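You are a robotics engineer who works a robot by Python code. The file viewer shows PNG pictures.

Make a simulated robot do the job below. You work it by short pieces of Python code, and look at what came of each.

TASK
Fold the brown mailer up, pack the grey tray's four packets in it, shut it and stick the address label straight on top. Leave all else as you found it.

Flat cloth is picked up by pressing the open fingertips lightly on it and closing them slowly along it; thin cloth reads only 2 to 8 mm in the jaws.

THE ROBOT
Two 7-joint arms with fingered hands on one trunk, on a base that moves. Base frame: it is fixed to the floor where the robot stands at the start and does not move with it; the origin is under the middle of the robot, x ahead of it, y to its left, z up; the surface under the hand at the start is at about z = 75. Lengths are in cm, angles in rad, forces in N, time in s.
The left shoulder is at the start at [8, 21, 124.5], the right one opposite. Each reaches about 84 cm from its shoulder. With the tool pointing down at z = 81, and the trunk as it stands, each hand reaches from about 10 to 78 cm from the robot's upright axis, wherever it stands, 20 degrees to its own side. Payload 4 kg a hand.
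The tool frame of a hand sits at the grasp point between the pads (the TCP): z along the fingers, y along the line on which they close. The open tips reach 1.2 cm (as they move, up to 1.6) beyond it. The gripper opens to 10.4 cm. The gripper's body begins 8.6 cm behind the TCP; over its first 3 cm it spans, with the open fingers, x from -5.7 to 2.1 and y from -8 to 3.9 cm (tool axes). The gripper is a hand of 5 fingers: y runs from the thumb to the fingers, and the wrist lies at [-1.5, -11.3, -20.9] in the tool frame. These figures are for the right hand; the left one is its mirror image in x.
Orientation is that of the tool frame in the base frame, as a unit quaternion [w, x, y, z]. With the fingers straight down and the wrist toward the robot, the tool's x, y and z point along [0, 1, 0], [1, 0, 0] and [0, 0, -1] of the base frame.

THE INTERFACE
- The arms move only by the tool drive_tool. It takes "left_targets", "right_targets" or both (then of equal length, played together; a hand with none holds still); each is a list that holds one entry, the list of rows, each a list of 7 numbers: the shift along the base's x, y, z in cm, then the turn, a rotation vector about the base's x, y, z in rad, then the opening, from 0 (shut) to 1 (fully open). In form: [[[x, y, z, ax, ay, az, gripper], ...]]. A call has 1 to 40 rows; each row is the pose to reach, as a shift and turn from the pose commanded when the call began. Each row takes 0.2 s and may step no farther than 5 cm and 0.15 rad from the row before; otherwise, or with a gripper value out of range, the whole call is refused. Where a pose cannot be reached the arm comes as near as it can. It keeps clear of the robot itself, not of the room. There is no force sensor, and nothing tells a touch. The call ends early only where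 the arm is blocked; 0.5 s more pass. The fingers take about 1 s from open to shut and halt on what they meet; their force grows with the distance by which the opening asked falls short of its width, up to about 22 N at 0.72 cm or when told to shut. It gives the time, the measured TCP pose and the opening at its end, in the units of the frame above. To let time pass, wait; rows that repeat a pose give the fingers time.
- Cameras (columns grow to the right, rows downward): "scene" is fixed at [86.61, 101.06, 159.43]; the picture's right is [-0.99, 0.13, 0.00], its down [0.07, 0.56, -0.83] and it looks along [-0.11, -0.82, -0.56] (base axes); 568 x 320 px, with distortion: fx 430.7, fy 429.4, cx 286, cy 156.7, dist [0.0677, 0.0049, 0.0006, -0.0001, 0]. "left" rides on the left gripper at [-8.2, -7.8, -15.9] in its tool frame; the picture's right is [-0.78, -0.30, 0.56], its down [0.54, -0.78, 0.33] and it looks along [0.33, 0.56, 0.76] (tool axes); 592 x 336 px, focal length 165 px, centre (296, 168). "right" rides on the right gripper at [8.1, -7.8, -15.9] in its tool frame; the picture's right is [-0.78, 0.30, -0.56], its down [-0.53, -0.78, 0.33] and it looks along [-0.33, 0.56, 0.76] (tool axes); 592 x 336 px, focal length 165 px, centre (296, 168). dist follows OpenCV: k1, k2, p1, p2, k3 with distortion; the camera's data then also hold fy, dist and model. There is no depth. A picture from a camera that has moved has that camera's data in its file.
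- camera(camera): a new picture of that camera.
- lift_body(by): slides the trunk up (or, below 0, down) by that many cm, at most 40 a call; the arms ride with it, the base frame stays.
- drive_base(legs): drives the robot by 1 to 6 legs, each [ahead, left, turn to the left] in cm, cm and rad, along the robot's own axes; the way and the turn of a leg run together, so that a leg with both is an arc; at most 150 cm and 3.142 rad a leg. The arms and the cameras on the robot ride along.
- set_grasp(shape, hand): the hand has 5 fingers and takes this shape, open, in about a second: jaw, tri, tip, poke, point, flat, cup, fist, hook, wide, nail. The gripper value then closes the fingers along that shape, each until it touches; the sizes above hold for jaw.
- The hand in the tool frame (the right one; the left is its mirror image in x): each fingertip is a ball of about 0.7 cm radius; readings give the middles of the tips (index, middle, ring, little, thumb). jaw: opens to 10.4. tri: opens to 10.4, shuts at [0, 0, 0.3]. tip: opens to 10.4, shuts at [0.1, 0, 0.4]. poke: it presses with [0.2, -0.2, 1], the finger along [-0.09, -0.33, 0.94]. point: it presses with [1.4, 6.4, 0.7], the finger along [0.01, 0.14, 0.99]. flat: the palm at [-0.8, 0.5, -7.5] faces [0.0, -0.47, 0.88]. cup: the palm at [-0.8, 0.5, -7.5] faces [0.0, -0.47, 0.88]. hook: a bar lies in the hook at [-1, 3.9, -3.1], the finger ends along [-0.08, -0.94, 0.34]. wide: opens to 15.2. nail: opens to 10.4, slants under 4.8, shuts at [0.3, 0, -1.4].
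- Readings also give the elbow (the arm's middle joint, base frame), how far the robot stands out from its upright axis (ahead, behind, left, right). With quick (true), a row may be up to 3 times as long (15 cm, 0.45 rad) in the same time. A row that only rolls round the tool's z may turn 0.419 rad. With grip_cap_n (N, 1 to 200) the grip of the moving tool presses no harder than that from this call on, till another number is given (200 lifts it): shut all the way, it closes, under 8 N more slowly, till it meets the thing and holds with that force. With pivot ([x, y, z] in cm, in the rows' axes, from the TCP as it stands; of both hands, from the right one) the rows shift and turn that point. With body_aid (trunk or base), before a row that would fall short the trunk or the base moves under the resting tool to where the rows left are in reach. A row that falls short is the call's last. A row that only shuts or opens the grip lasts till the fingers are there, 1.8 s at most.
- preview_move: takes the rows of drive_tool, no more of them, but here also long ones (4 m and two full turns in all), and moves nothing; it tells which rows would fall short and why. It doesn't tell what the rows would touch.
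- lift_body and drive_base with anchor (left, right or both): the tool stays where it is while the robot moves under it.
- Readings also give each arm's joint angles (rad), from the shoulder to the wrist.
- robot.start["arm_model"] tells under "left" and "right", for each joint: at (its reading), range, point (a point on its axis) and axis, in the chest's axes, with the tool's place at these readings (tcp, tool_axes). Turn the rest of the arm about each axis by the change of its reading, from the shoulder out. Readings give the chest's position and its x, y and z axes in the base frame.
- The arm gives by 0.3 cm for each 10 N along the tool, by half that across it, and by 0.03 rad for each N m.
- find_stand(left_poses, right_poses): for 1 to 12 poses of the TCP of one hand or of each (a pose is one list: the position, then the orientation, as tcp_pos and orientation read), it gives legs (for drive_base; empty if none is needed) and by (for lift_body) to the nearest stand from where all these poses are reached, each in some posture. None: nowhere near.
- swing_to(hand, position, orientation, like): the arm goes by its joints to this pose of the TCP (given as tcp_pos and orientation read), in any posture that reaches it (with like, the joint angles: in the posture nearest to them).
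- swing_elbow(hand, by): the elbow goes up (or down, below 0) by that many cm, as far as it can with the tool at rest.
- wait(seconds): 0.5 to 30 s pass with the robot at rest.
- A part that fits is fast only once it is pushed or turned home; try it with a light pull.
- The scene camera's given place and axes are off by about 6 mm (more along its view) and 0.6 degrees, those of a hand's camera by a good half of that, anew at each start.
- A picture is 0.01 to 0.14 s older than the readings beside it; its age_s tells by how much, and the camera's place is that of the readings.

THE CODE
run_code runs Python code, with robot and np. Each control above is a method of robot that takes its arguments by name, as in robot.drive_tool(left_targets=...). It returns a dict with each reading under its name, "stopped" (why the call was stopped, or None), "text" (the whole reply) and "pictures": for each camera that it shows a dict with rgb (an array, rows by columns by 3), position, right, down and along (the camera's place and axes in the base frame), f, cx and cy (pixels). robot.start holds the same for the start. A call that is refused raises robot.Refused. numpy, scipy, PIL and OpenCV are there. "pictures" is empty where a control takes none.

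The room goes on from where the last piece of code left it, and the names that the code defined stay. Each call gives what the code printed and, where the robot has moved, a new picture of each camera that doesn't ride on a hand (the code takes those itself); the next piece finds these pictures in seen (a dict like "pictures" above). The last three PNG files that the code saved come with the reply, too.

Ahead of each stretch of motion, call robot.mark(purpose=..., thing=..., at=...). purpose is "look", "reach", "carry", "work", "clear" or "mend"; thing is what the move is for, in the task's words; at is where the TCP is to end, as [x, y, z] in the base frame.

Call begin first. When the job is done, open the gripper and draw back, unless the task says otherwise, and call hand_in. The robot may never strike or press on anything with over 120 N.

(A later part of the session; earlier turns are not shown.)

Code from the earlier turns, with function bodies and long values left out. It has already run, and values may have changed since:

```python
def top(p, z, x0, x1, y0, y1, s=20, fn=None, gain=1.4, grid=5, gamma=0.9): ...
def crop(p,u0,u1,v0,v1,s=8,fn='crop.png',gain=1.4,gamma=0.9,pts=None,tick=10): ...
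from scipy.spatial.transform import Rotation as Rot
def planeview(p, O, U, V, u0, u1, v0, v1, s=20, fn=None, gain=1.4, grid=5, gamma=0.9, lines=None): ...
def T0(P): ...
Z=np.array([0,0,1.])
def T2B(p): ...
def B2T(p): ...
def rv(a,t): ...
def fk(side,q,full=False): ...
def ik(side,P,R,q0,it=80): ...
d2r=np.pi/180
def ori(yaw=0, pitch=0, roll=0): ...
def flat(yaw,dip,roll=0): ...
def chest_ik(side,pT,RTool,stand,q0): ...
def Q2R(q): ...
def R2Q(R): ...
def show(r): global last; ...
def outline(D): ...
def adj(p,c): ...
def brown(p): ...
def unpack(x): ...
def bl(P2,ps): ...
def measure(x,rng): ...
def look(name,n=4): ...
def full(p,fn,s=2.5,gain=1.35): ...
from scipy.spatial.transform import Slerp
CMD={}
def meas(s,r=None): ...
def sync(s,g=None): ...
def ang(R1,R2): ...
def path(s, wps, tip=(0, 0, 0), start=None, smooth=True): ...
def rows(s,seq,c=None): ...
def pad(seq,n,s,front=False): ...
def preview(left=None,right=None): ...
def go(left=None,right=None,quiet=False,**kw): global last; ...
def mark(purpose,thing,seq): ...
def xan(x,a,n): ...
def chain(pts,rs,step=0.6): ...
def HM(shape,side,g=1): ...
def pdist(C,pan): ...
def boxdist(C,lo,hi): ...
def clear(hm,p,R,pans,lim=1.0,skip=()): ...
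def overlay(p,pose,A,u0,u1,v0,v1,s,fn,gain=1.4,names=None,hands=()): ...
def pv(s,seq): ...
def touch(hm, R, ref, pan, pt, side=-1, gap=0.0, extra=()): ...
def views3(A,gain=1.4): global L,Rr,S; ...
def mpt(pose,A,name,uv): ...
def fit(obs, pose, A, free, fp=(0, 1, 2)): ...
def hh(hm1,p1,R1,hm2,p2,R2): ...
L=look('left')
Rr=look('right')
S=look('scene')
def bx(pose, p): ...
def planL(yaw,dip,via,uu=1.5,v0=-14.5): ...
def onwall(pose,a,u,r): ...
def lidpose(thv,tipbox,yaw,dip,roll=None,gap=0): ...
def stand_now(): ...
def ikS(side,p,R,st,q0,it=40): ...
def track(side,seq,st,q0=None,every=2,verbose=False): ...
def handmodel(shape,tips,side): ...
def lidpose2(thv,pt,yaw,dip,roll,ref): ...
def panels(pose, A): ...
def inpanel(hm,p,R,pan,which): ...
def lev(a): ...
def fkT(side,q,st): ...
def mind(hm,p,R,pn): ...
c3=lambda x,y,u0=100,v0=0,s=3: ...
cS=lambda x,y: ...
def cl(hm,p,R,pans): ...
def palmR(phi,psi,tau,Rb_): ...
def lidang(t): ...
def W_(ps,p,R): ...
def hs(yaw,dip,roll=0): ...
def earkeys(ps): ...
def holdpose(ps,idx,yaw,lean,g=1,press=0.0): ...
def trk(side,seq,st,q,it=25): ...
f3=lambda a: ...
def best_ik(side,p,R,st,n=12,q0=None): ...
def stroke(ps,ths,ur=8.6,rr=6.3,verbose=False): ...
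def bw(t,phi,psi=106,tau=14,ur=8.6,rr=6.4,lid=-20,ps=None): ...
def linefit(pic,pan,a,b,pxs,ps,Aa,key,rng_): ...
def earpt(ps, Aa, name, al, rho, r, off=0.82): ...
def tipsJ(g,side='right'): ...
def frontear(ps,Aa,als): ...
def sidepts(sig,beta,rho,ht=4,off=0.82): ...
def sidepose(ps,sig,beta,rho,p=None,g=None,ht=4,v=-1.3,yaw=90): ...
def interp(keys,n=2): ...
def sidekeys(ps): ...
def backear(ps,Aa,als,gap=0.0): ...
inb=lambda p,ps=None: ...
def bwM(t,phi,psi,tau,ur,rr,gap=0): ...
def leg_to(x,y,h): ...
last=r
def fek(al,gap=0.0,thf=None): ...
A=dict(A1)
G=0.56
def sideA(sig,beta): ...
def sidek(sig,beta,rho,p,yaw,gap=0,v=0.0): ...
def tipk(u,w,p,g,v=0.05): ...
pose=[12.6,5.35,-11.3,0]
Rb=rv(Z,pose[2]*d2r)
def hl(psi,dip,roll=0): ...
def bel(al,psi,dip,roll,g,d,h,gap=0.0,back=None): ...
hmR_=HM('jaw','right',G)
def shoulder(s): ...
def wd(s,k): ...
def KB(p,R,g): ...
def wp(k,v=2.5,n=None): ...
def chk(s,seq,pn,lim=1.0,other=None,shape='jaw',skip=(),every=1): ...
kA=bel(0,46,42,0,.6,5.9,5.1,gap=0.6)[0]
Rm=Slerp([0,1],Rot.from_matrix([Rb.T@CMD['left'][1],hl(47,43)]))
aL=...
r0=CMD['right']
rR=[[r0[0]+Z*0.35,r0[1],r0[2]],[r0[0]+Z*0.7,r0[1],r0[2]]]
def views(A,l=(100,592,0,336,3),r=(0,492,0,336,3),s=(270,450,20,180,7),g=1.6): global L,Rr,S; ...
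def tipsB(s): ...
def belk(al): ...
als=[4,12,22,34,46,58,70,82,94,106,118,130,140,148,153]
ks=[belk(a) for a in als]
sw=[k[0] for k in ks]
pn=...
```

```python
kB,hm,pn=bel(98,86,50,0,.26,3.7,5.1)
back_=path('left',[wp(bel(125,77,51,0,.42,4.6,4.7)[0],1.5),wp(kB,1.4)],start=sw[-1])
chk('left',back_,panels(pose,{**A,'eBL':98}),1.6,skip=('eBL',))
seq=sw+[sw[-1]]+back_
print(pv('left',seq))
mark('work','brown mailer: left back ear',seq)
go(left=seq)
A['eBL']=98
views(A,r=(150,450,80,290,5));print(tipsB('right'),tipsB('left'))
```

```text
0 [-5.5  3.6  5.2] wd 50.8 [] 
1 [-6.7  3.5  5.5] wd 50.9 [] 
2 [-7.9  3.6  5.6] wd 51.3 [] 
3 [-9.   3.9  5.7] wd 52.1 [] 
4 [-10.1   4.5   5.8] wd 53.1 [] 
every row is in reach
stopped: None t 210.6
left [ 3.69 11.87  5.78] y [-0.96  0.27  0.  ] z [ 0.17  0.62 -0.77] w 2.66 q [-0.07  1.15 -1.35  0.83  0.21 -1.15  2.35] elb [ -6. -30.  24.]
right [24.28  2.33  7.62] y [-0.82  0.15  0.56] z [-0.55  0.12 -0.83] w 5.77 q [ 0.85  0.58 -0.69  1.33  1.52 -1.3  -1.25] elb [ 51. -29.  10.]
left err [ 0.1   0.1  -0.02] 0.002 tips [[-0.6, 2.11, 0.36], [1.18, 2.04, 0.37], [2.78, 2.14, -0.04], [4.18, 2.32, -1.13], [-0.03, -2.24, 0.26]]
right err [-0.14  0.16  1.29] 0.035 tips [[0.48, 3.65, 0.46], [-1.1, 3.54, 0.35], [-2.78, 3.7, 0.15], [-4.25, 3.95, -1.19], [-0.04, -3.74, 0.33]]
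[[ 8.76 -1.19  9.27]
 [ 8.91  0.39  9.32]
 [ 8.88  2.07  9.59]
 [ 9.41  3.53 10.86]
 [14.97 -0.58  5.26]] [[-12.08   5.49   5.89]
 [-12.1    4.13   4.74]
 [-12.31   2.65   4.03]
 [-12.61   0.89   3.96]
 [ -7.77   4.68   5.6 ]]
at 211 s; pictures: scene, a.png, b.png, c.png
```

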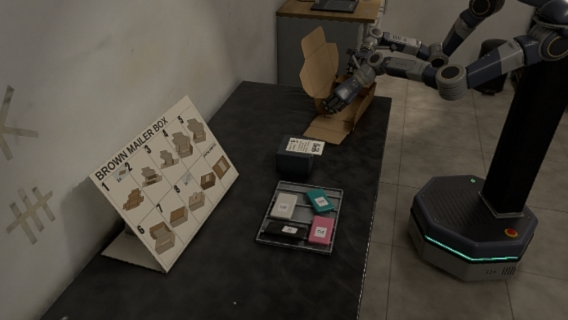

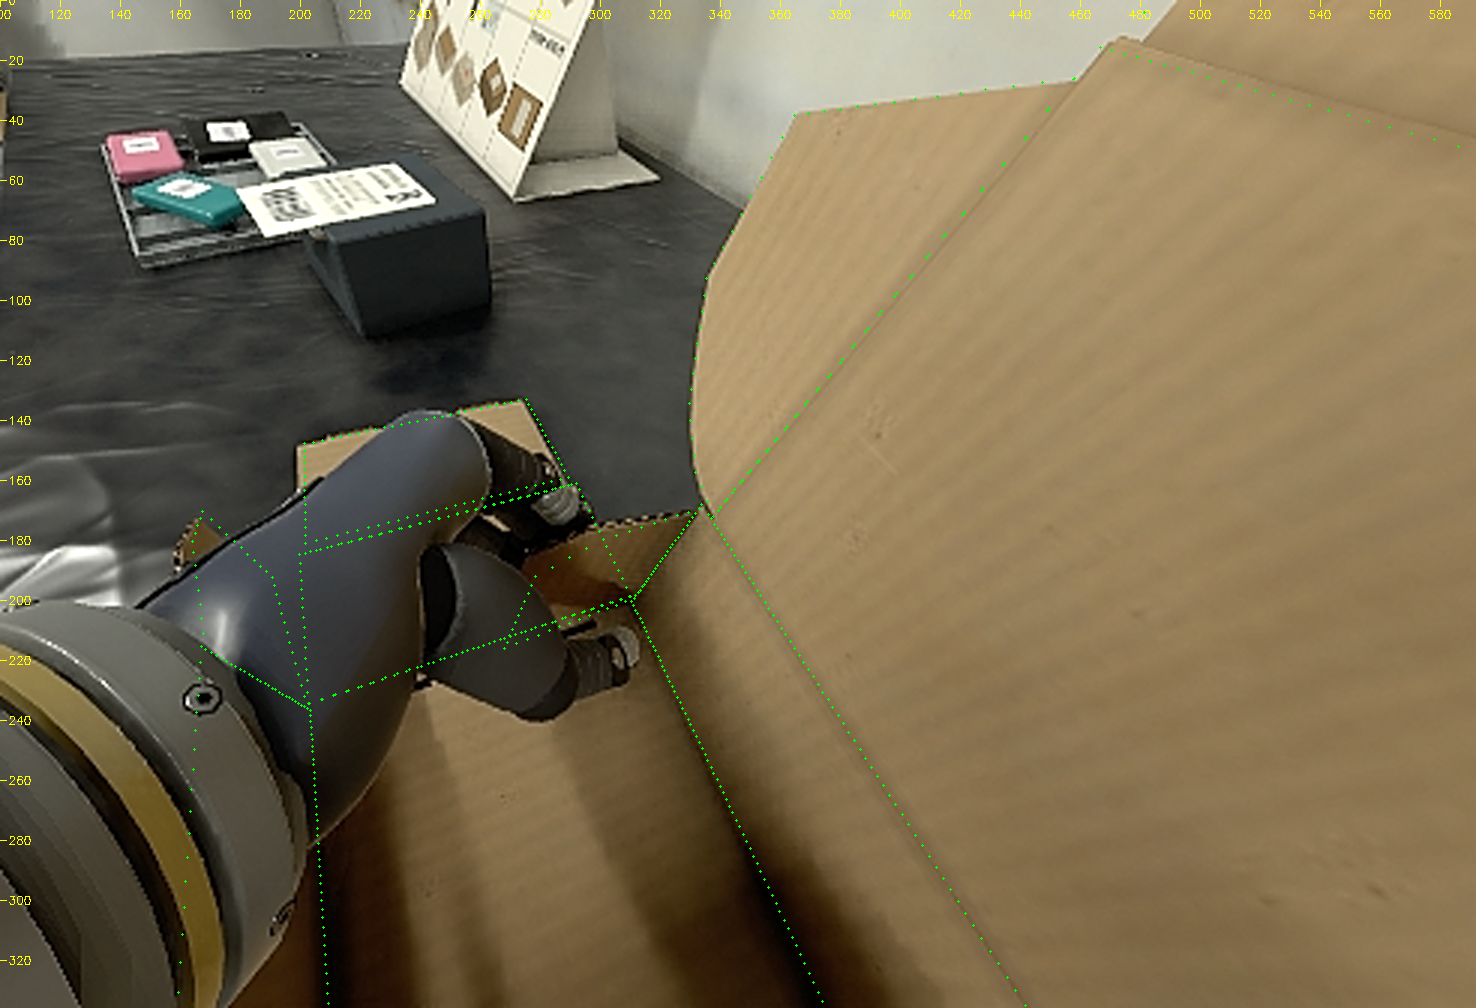

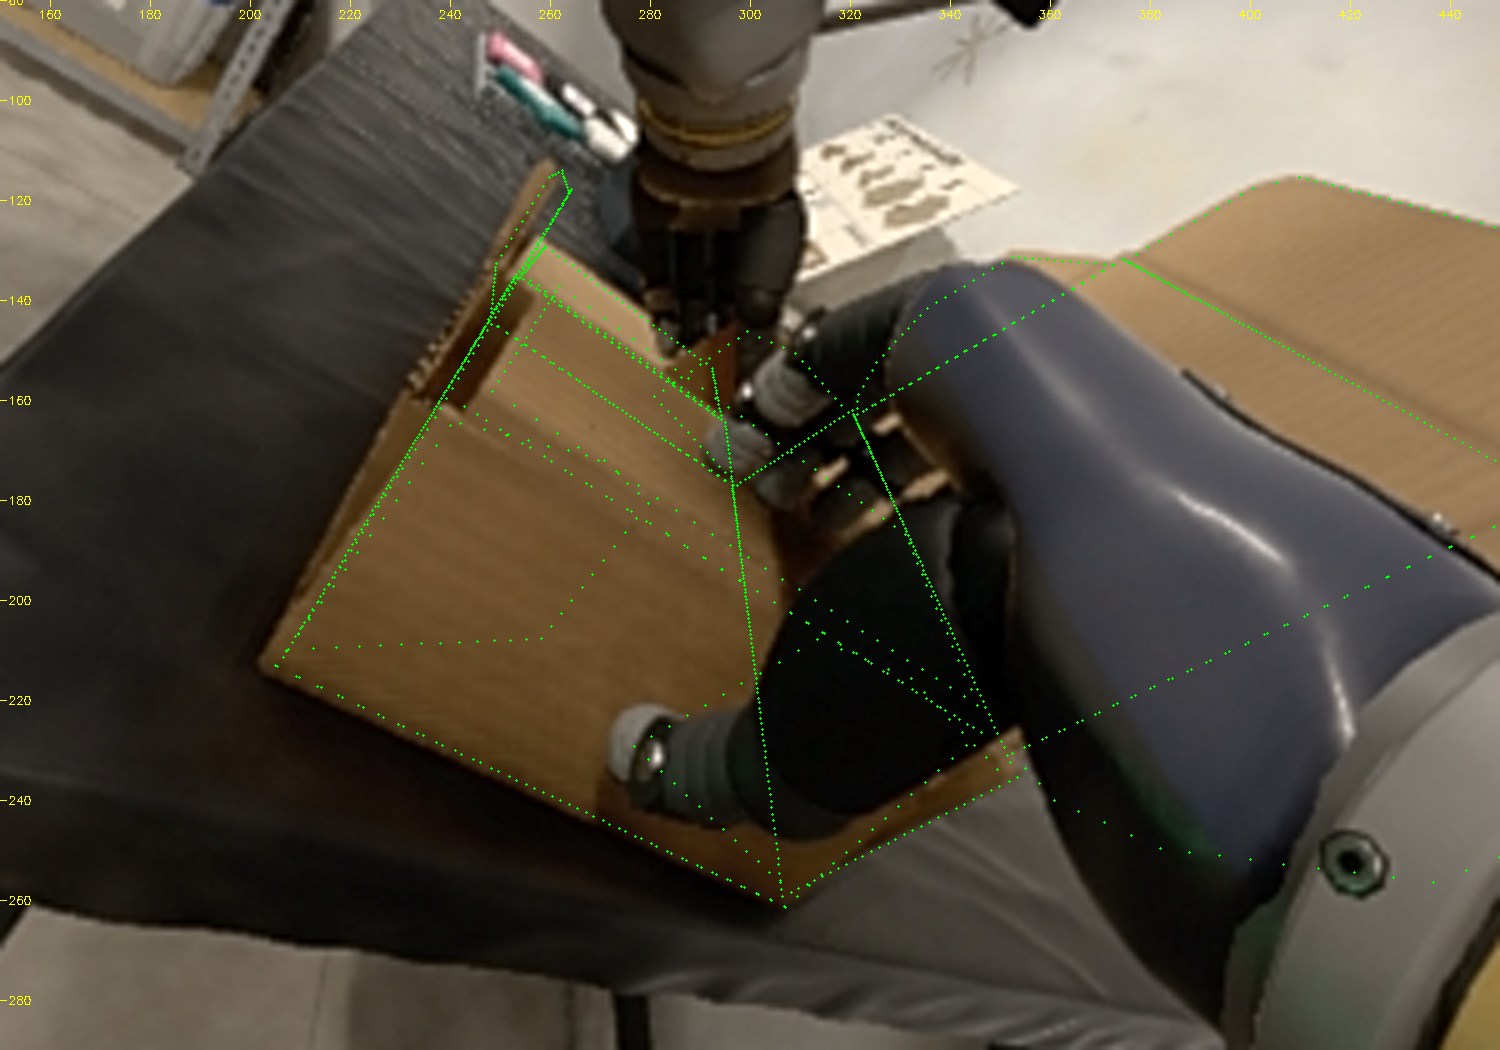

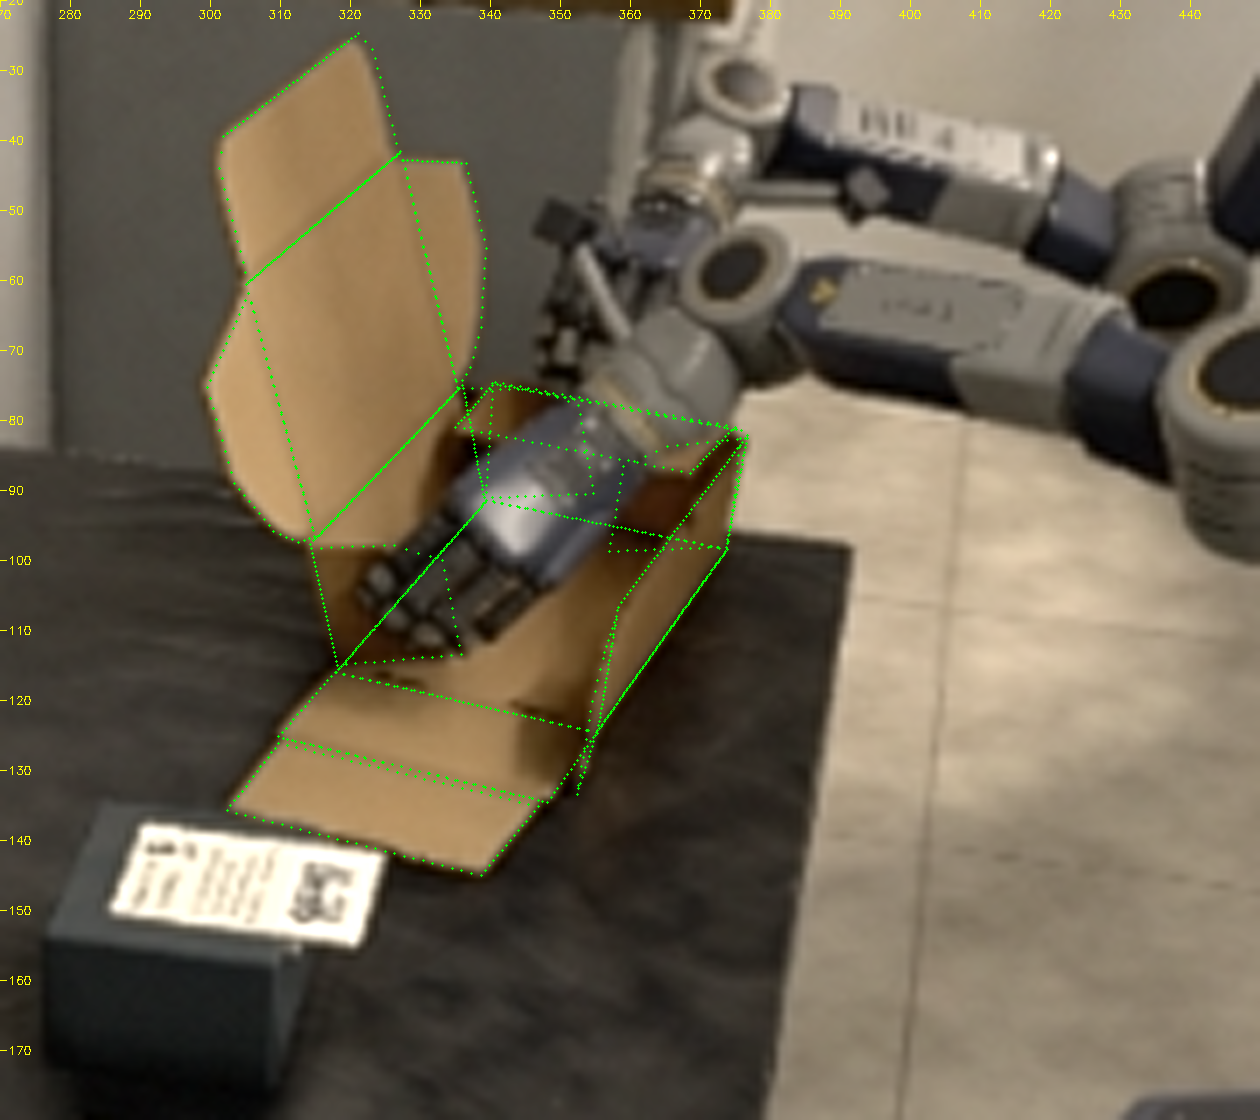

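```python
k=CMD['left'];yv=k[1][:,1]
cl=[[k[0]+yv*s,k[1],g] for s,g in((0.5,0.17),(1.0,0.08),(1.3,0.0),(1.3,0.0))]
mark('work','brown mailer: hold the back wall upright by its left ear',cl)
go(left=cl,quiet=True,grip_cap_n=14)
print('w',last['left_gripper_width'],tipsB('left'))
def about_back(k,a,dz=0):
    ax=Rb@np.array([1.,0,0]);c=bx(pose,(0,7.7,0.125));Rh=rv(ax,a*d2r);return [c+Rh@(k[0]-c)+Z*dz,Rh@k[1],k[2]]
kP=list(CMD['left'])
pm,Rm_=meas('right');r0=CMD['right']
rel=path('right',[(pm+Z*0.1,Rm_,G,0.5,3)])
up=[kP]*3+[about_back(kP,a) for a in(2,5,8,11,13,14)]
print(pv('left',up))
go(left=up,right=rel)
A['back']=89
views(A,r=(150,450,80,290,5));print(tipsB('right'),tipsB('left'))
```

```text
w 0.0 [[-12.17   5.52   5.64]
 [-12.4    4.2    4.7 ]
 [-12.07   2.7    3.86]
 [-12.44   0.69   3.81]
 [-10.52   4.88   5.52]]
every row is in reach
stopped: None t 214.3
left [ 2.16 10.91  4.79] y [-0.96  0.26  0.02] z [ 0.2   0.78 -0.59] w 0.0 q [ 0.08  1.03 -1.45  1.   -0.09 -1.04  2.67] elb [ -9. -33.  21.]
right [24.38  2.46  7.87] y [-0.82  0.15  0.56] z [-0.54  0.11 -0.83] w 5.88 q [ 0.85  0.59 -0.68  1.34  1.51 -1.31 -1.23] elb [ 51. -29.  11.]
left err [ 0.08  0.05 -0.1 ] 0.003 tips [[-0.44, 0.41, 0.44], [1.13, 0.38, 0.27], [2.79, 0.32, 0.04], [4.18, 0.15, -1.15], [0.03, -0.82, 0.36]]
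right err [0.07 0.12 0.16] 0.004 tips [[0.66, 3.59, 0.37], [-1.08, 3.88, 0.43], [-2.78, 3.7, 0.15], [-4.25, 3.95, -1.19], [-0.04, -3.74, 0.33]]
[[ 8.93 -1.21  9.55]
 [ 8.65  0.53  9.68]
 [ 8.95  2.23  9.83]
 [ 9.48  3.69 11.09]
 [15.04 -0.45  5.52]] [[-11.69   4.05   4.89]
 [-11.76   2.99   3.72]
 [-11.8    1.83   2.51]
 [-11.76   0.04   2.08]
 [-10.5    3.62   4.54]]
at 214 s; pictures: scene, a.png, b.png, c.png
```

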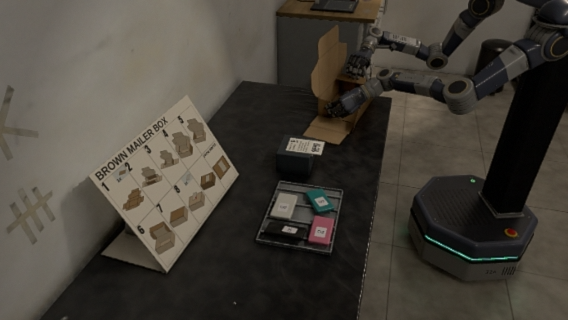

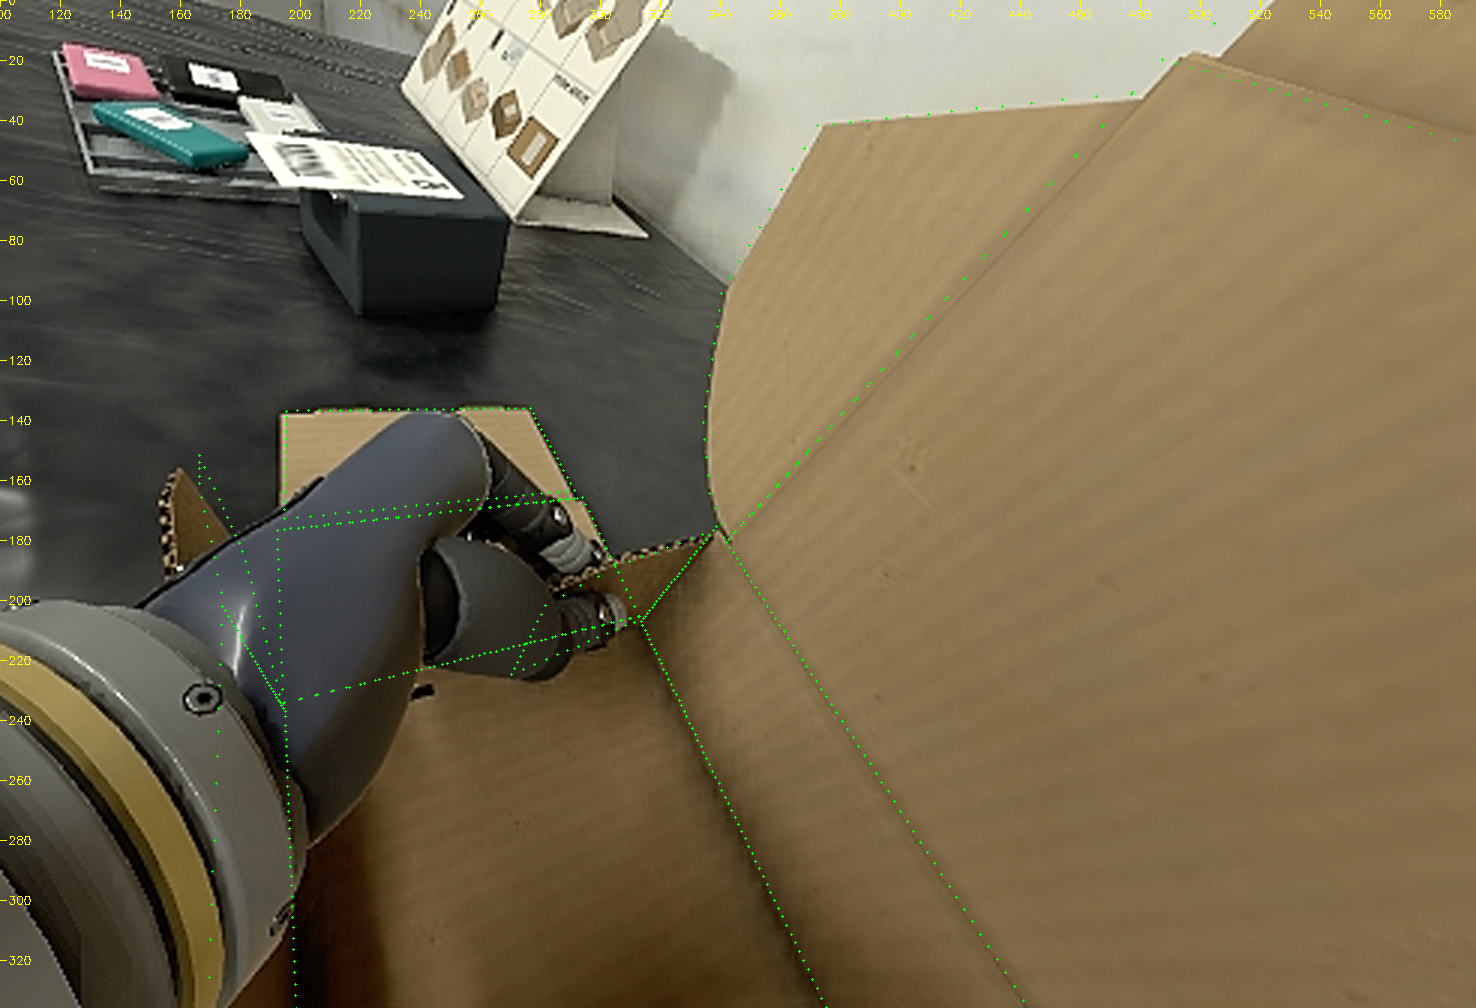

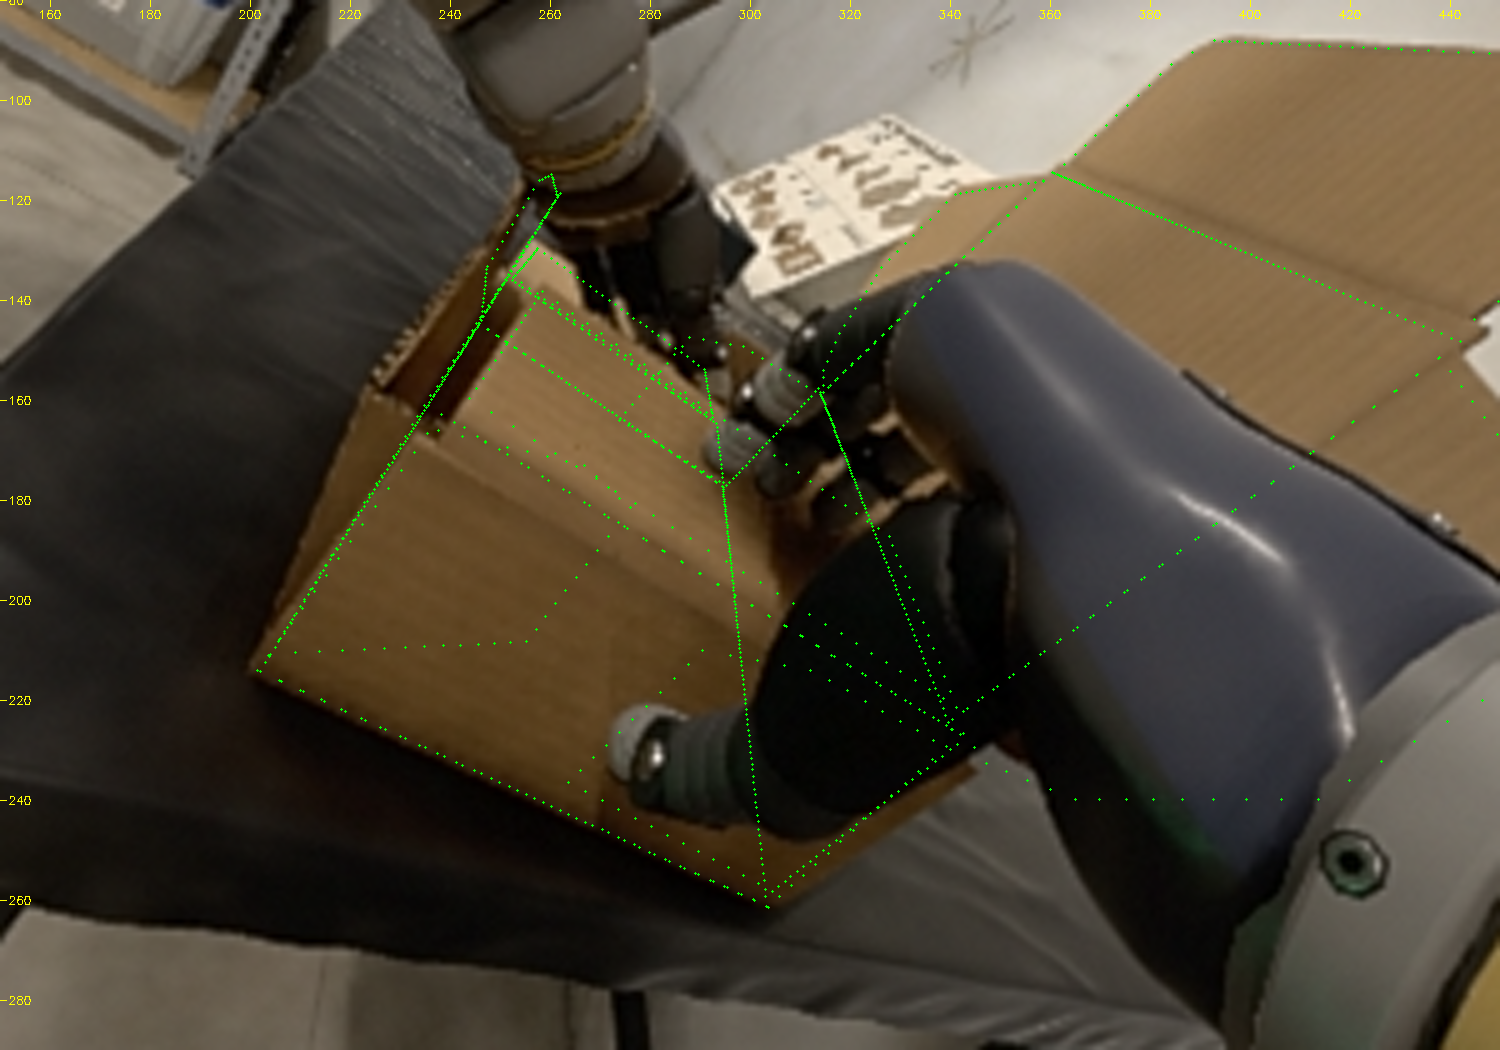

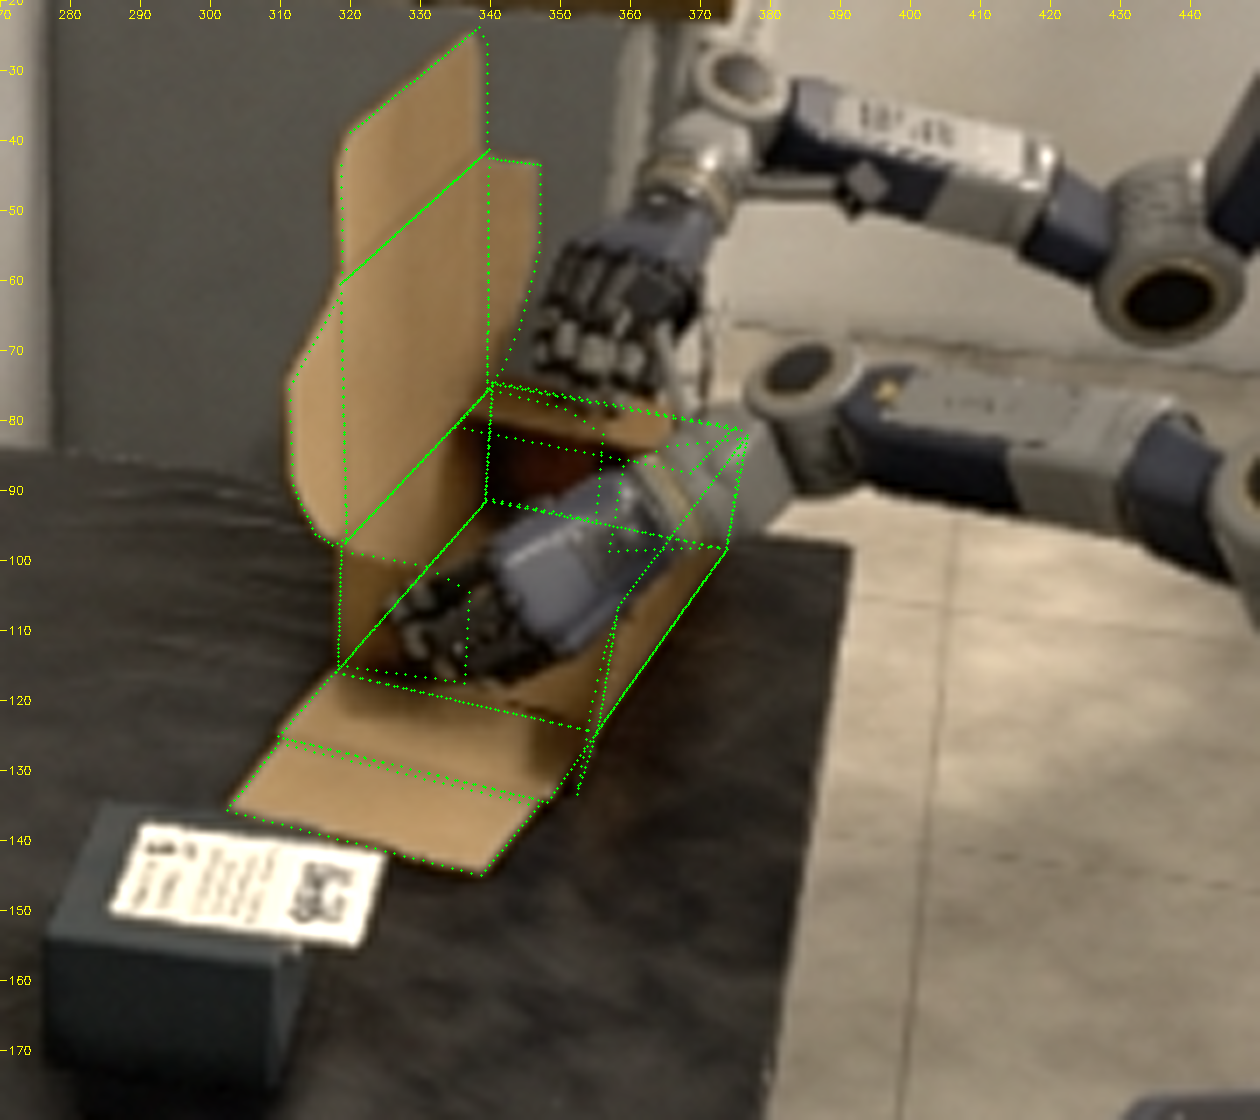

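```python
cR=lambda x,y:(150+x/5,80+y/5)
obs=[(Rr,'sR',(12.1,-7.75),cR(248,674)),(Rr,'sR',(20.1,-7.75),cR(413,436)),(Rr,'sR',(12.1,7.75),cR(772,908)),(Rr,'front',(11.8,-15.43),cR(373,385)),(Rr,'iR',(20.72,-7.45),cR(440,437)),(Rr,'iR',(28.28,-7.1),cR(531,292)),
(L,'eFL',(-19.1,-13.7),c3(163,500)),(L,'eFL',(-19.1,-8),c3(180,470)),(L,'iL',(-28.28,-7.1),c3(281,413)),(L,'iL',(-28.28,7.1),c3(529,408)),
(S,'tuck',(9.9,37.6),cS(482,32)),(S,'tuck',(-9.9,37.6),cS(340,140)),(S,'iL',(-28.28,7.1),cS(228,803)),(S,'iL',(-28.28,-7.1),cS(483,875))]
p2,A2=fit([o for o in obs if o[1]!='eFL'],pose,A,['sR','tR','iR','back','front'])
crop(Rr,195,330,100,230,s=10,fn='b.png',gain=2.4);crop(L,120,260,130,270,s=8,fn='a.png',gain=2.0)
overlay(Rr,p2,A2,195,330,100,230,10,'c.png',2.4)
k=meas('left')
for fr in(87,80,76):print(fr,clear(HM('jaw','left',0),k[0],k[1],panels(pose,{**A,'front':fr}),1.5))
```

```text
pose [ 12.64   5.16 -11.28   0.  ] {'sR': np.float64(84.6), 'tR': np.float64(101.8), 'iR': np.float64(-13.6), 'back': np.float64(88.2), 'front': np.float64(80.9)} res [ 0.2 -0.9  0.7  0.4 -1.6 -0.1 -0.8  1.7 -0.6 -0.5  0.8  0.6  0.6 -0.3
 -0.3  0.3 -0.4 -0.6  0.4 -0.   0.4  1.2  0.3  0.1]
87 ['base-little 1.4', 'front-palm -1.2', 'eFL-palm -0.1', 'eBL-index -0.1', 'sL-little 1.3']
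80 ['base-little 1.4', 'front-palm -0.6', 'eFL-palm 0.6', 'eBL-index -0.1', 'sL-little 1.3']
76 ['base-little 1.4', 'front-palm -0.2', 'eFL-palm 1.1', 'eBL-index -0.1', 'sL-little 1.3']
at 214 s; pictures: b.png, a.png, c.png
```

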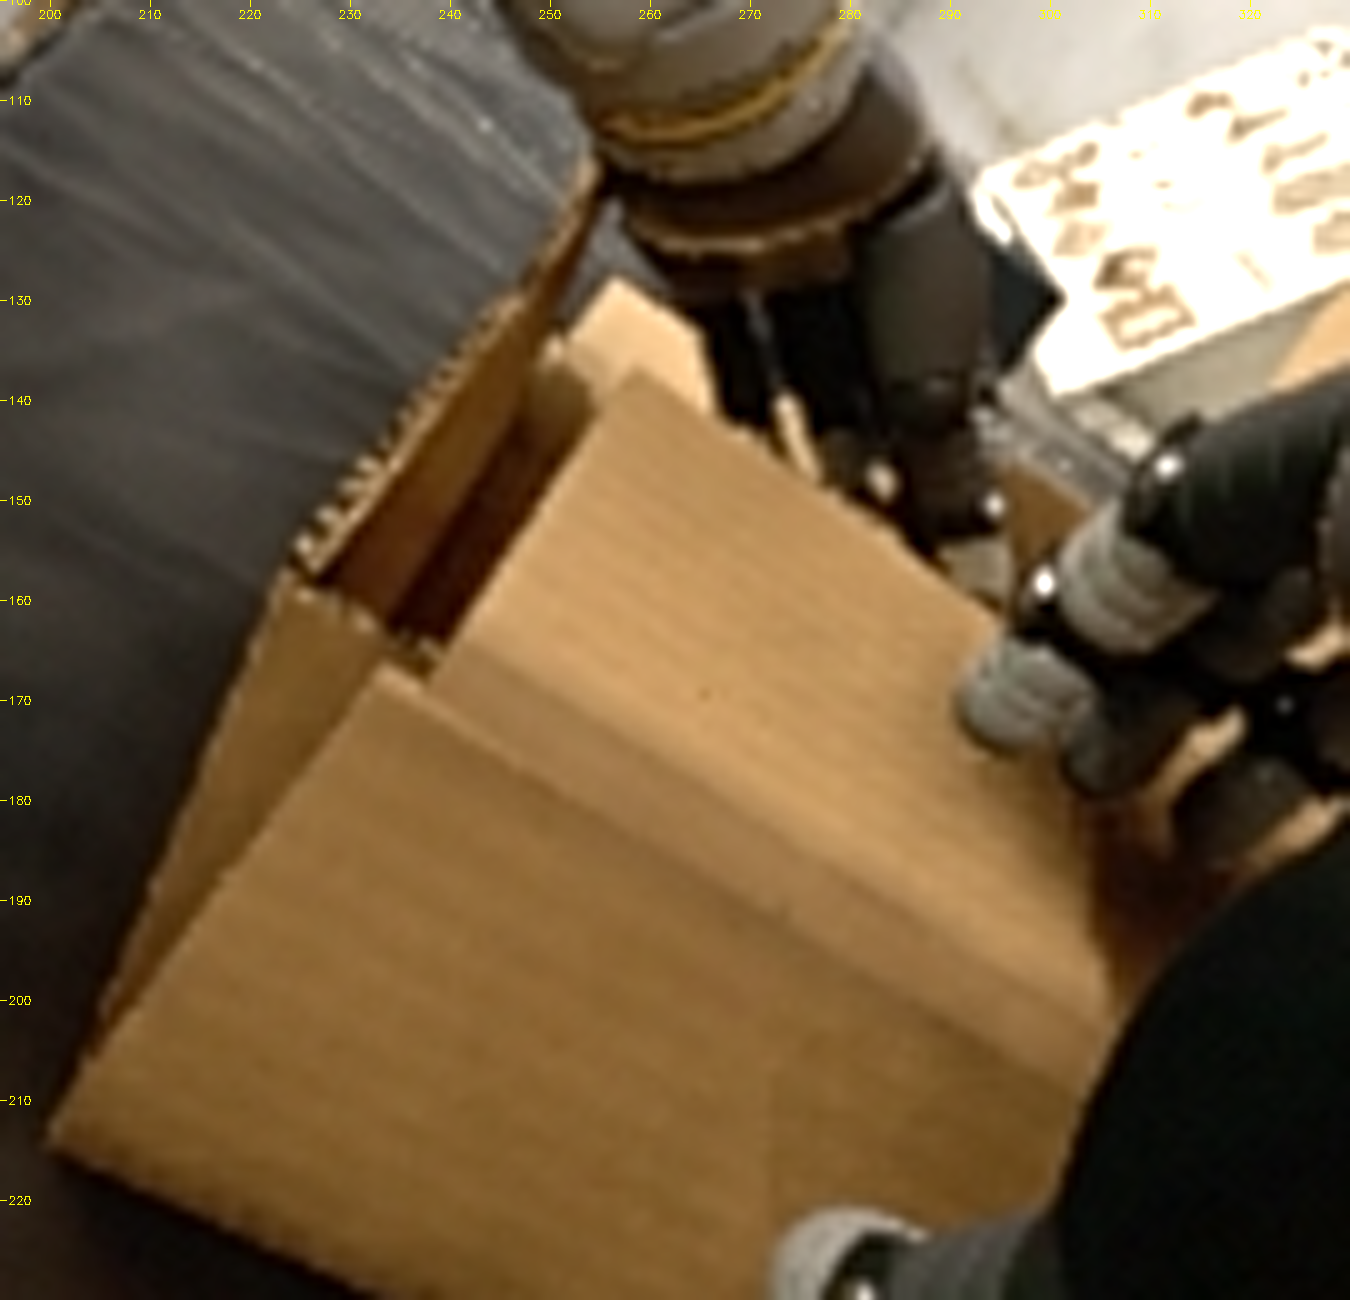

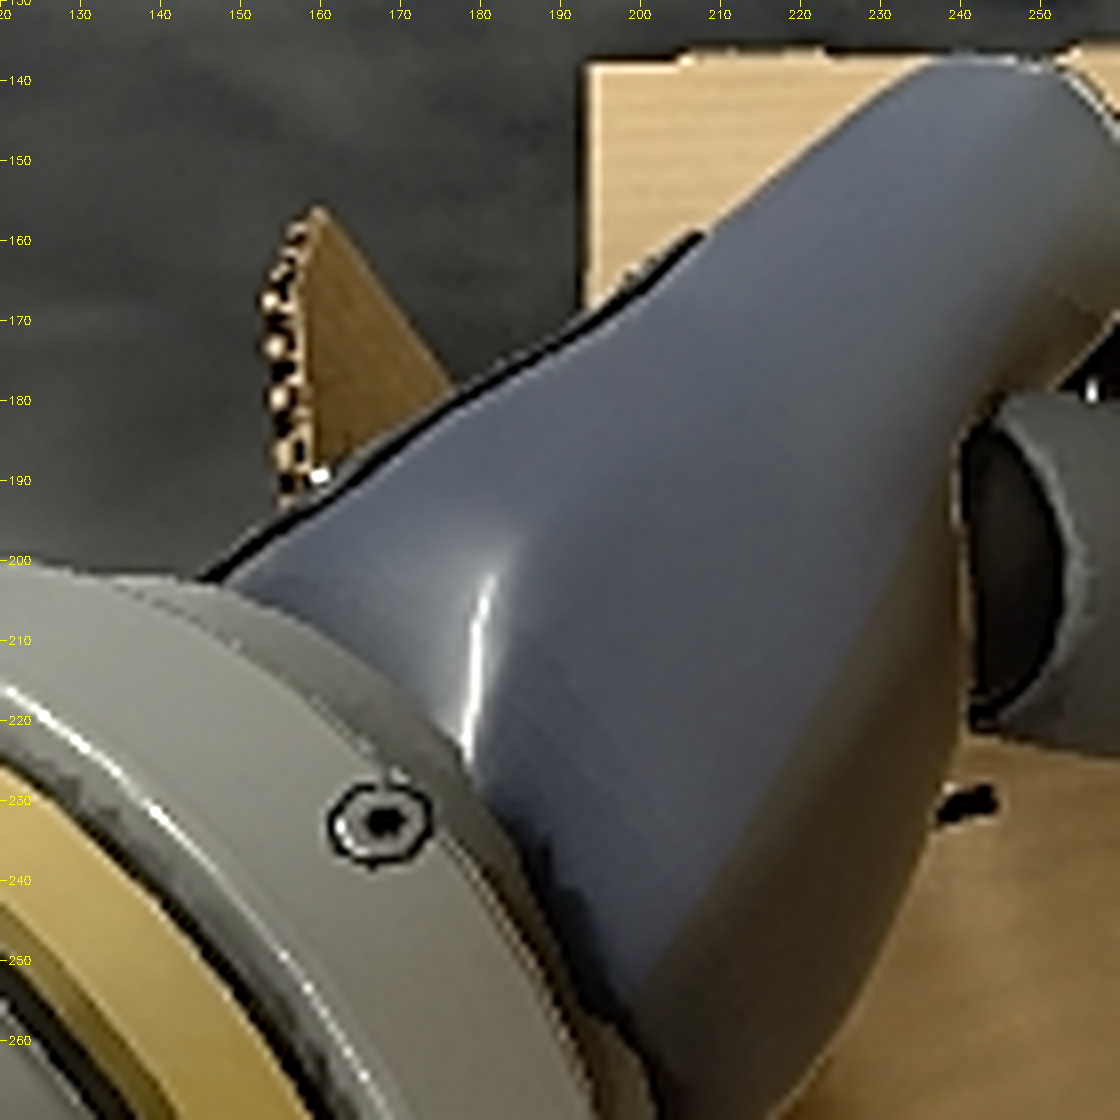

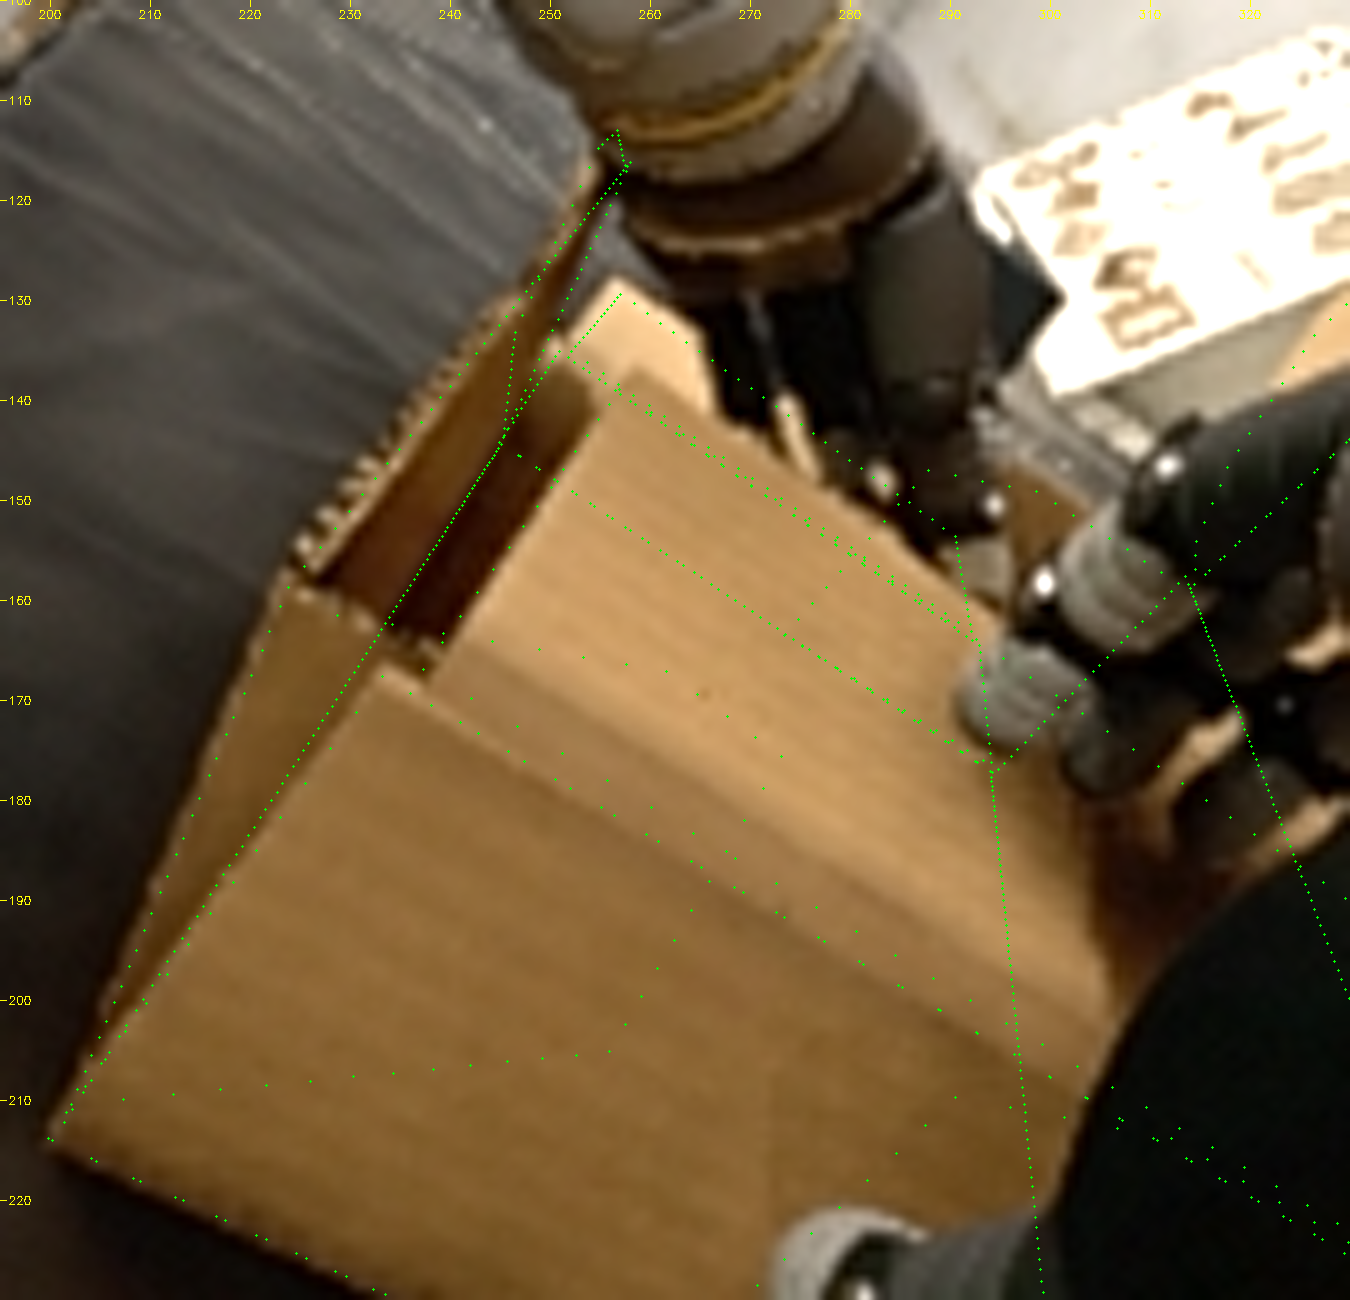

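```python
pose=[12.62,5.25,-11.3,0];Rb=rv(Z,pose[2]*d2r)
A.update(back=88.5,front=81,eBL=98)
def rollk(sig,beta,rho,p,g,gap=0,v=0.5):
    R=Rb@ori(90,p);Aa={**A,'sR':sig,'tR':beta/2,'iR':beta/2,'eFR':90,'eBR':90};pn=panels(pose,Aa);hm=HM('jaw','right',g)
    Sx,lab=hm;m=np.isin(lab,['index','middle','ring','little'])
    return [touch((Sx[m],lab[m]),R,tipsJ(g)[1],pn['iR'],(20.72+rho,v),gap=gap),R,float(g)],hm,pn
tab=[(85,89,3.6,32,.56),(86,98,3.6,30,.55),(87,108,3.6,28,.52),(87,118,3.6,25,.47),(87,128,3.6,22,.41),(88,138,3.7,18,.32),(89,150,3.9,13,.24),(90,162,4.1,8,.15),(90,172,4.3,4,.08),(90,180,4.5,1,.04)]
for t in tab:
    k,hm,pn=rollk(*t);tp=np.array([inb(k[0]+k[1]@x) for x in tipsJ(k[2])])
    Rp,tt,_=pn['iR'];n=((k[0]+tipsJ(k[2])@k[1].T-tt)@Rp)[:,2]
    print(t,'tcp',inb(k[0]).round(2),'mid',tp[1].round(2),'th',tp[4].round(2),n[:4].round(1),clear(hm,k[0],k[1],pn,1.0))
print(inb(CMD['right'][0]),tipsB('right'))
print(pv('right',[rollk(*t)[0] for t in tab[1:]]))
```

```text
(85, 89, 3.6, 32, 0.56) tcp [12.18 -0.6   8.06] mid [8.91 0.5  9.64] th [15.2  -0.6   5.89] [-0.9 -0.8 -1.2 -2.6] ['iR-middle 0.0']
(86, 98, 3.6, 30, 0.55) tcp [11.85 -0.6   7.55] mid [8.57 0.5  8.99] th [14.9  -0.6   5.51] [-0.9 -0.8 -1.2 -2.5] ['iR-middle 0.0']
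(87, 108, 3.6, 28, 0.52) tcp [11.54 -0.6   6.99] mid [8.35 0.5  8.24] th [14.52 -0.6   5.13] [-0.9 -0.8 -1.2 -2.3] ['iR-middle 0.0']
(87, 118, 3.6, 25, 0.47) tcp [11.41 -0.6   6.59] mid [8.4  0.5  7.56] th [14.25 -0.6   4.99] [-0.9 -0.8 -1.2 -2.1] ['iR-middle 0.0']
(87, 128, 3.6, 22, 0.41) tcp [11.33 -0.6   6.21] mid [8.56 0.5  6.9 ] th [13.95 -0.6   4.87] [-0.8 -0.8 -1.1 -1.9] ['sR-thumb 0.8', 'iR-middle 0.0']
(88, 138, 3.7, 18, 0.32) tcp [11.02 -0.6   5.8 ] mid [8.65 0.5  6.15] th [13.28 -0.6   4.78] [-0.8 -0.8 -1.1 -1.7] ['eFR-thumb 0.7', 'sR-thumb 0.2', 'iR-middle 0.0']
(89, 150, 3.9, 13, 0.24) tcp [10.92 -0.6   5.2 ] mid [8.93 0.5  5.25] th [12.85 -0.6   4.47] [-0.8 -0.8 -1.  -1.5] ['eFR-thumb 0.3', 'eBR-thumb 0.7', 'sR-thumb -0.1', 'tR-thumb 0.8', 'iR-middle 0.0']
(90, 162, 4.1, 8, 0.15) tcp [10.96 -0.6   4.64] mid [9.44 0.5  4.45] th [12.49 -0.6   4.14] [-0.8 -0.8 -1.  -1.3] ['eFR-thumb -0.0', 'eBR-thumb 0.5', 'sR-thumb -0.4', 'tR-thumb 0.5', 'iR-middle 0.0']
(90, 172, 4.3, 4, 0.08) tcp [11.21 -0.6   4.22] mid [10.07  0.5   3.9 ] th [12.4  -0.6   3.84] [-0.8 -0.8 -0.9 -1.2] ['eFR-thumb -0.1', 'eBR-thumb 0.4', 'sR-thumb -0.5', 'tR-thumb 0.4', 'iR-middle 0.0']
(90, 180, 4.5, 1, 0.04) tcp [11.57 -0.6   3.88] mid [10.66  0.5   3.5 ] th [12.58 -0.6   3.57] [-0.8 -0.8 -0.9 -1.1] ['eFR-thumb 0.0', 'eBR-middle 0.3', 'sR-thumb -0.3', 'tR-thumb 0.5', 'iR-index 0.0']
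[12.03211383 -0.55809472  7.71      ] [[ 8.89 -1.12  9.55]
 [ 8.61  0.62  9.68]
 [ 8.91  2.32  9.83]
 [ 9.44  3.78 11.09]
 [15.   -0.36  5.52]]
every row is in reach
at 214 s; pictures: scene
```

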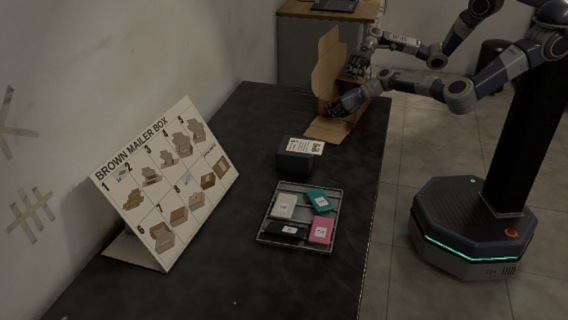

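```python
tab=[(86,96,3.6,31,.55),(86.5,104,3.6,29,.53),(87,112,3.6,27,.5),(87,120,3.6,24.5,.46),(87,128,3.6,22,.41)]
sq1=[rollk(*t)[0] for t in tab]
kH=list(CMD['left']);c=kH[0]+kH[1]@np.array([0.3,0,0.3]);ax=Rb@np.array([1.,0,0])
tl=[[c+rv(ax,-a*d2r)@(kH[0]-c),rv(ax,-a*d2r)@kH[1],0.0] for a in(2.5,5,7)]
print(clear(HM('jaw','left',0),tl[-1][0],tl[-1][1],panels(pose,{**A,'front':89}),1.5),pv('left',tl))
mark('work','brown mailer: right inner wall',sq1)
go(left=tl,right=[list(CMD['right'])]+sq1)
A.update(sR=87,tR=64,iR=64,eFR=92,eBR=90)
views(A,r=(170,380,100,280,7),s=(290,420,50,150,10),g=2.0);print(tipsB('right'),tipsB('left'))
```

```text
['front-palm 0.1', 'eFL-palm 0.4', 'eBL-thumb -0.2'] every row is in reach
stopped: None t 215.9
left [ 2.09 10.94  4.81] y [-0.96  0.26  0.01] z [ 0.19  0.71 -0.68] w 0.0 q [ 0.05  1.08 -1.43  0.96  0.07 -1.1   2.52] elb [ -9. -32.  22.]
right [23.56  2.55  6.83] y [-0.91  0.18  0.38] z [-0.37  0.08 -0.92] w 4.61 q [ 0.82  0.67 -0.78  1.36  1.36 -1.29 -1.05] elb [ 52. -26.  12.]
left err [ 0.    0.03 -0.09] 0.006 tips [[-0.65, 0.45, 0.32], [0.93, 0.37, 0.26], [2.79, 0.32, 0.04], [4.18, 0.15, -1.15], [-0.02, -0.78, 0.37]]
right err [-0.05  0.11  0.62] 0.008 tips [[0.6, 3.07, 0.39], [-1.11, 3.26, 0.4], [-2.82, 2.91, 0.06], [-4.29, 3.04, -1.23], [-0.02, -2.5, 0.19]]
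[[ 8.27 -1.09  7.64]
 [ 8.1   0.62  7.7 ]
 [ 8.56  2.33  7.89]
 [ 8.93  3.79  9.13]
 [13.5  -0.49  5.7 ]] [[-11.84   4.22   5.08]
 [-11.85   3.1    3.95]
 [-11.9    1.68   2.74]
 [-11.86  -0.14   2.52]
 [-10.64   3.75   4.57]]
at 216 s; pictures: scene, a.png, b.png, c.png
```

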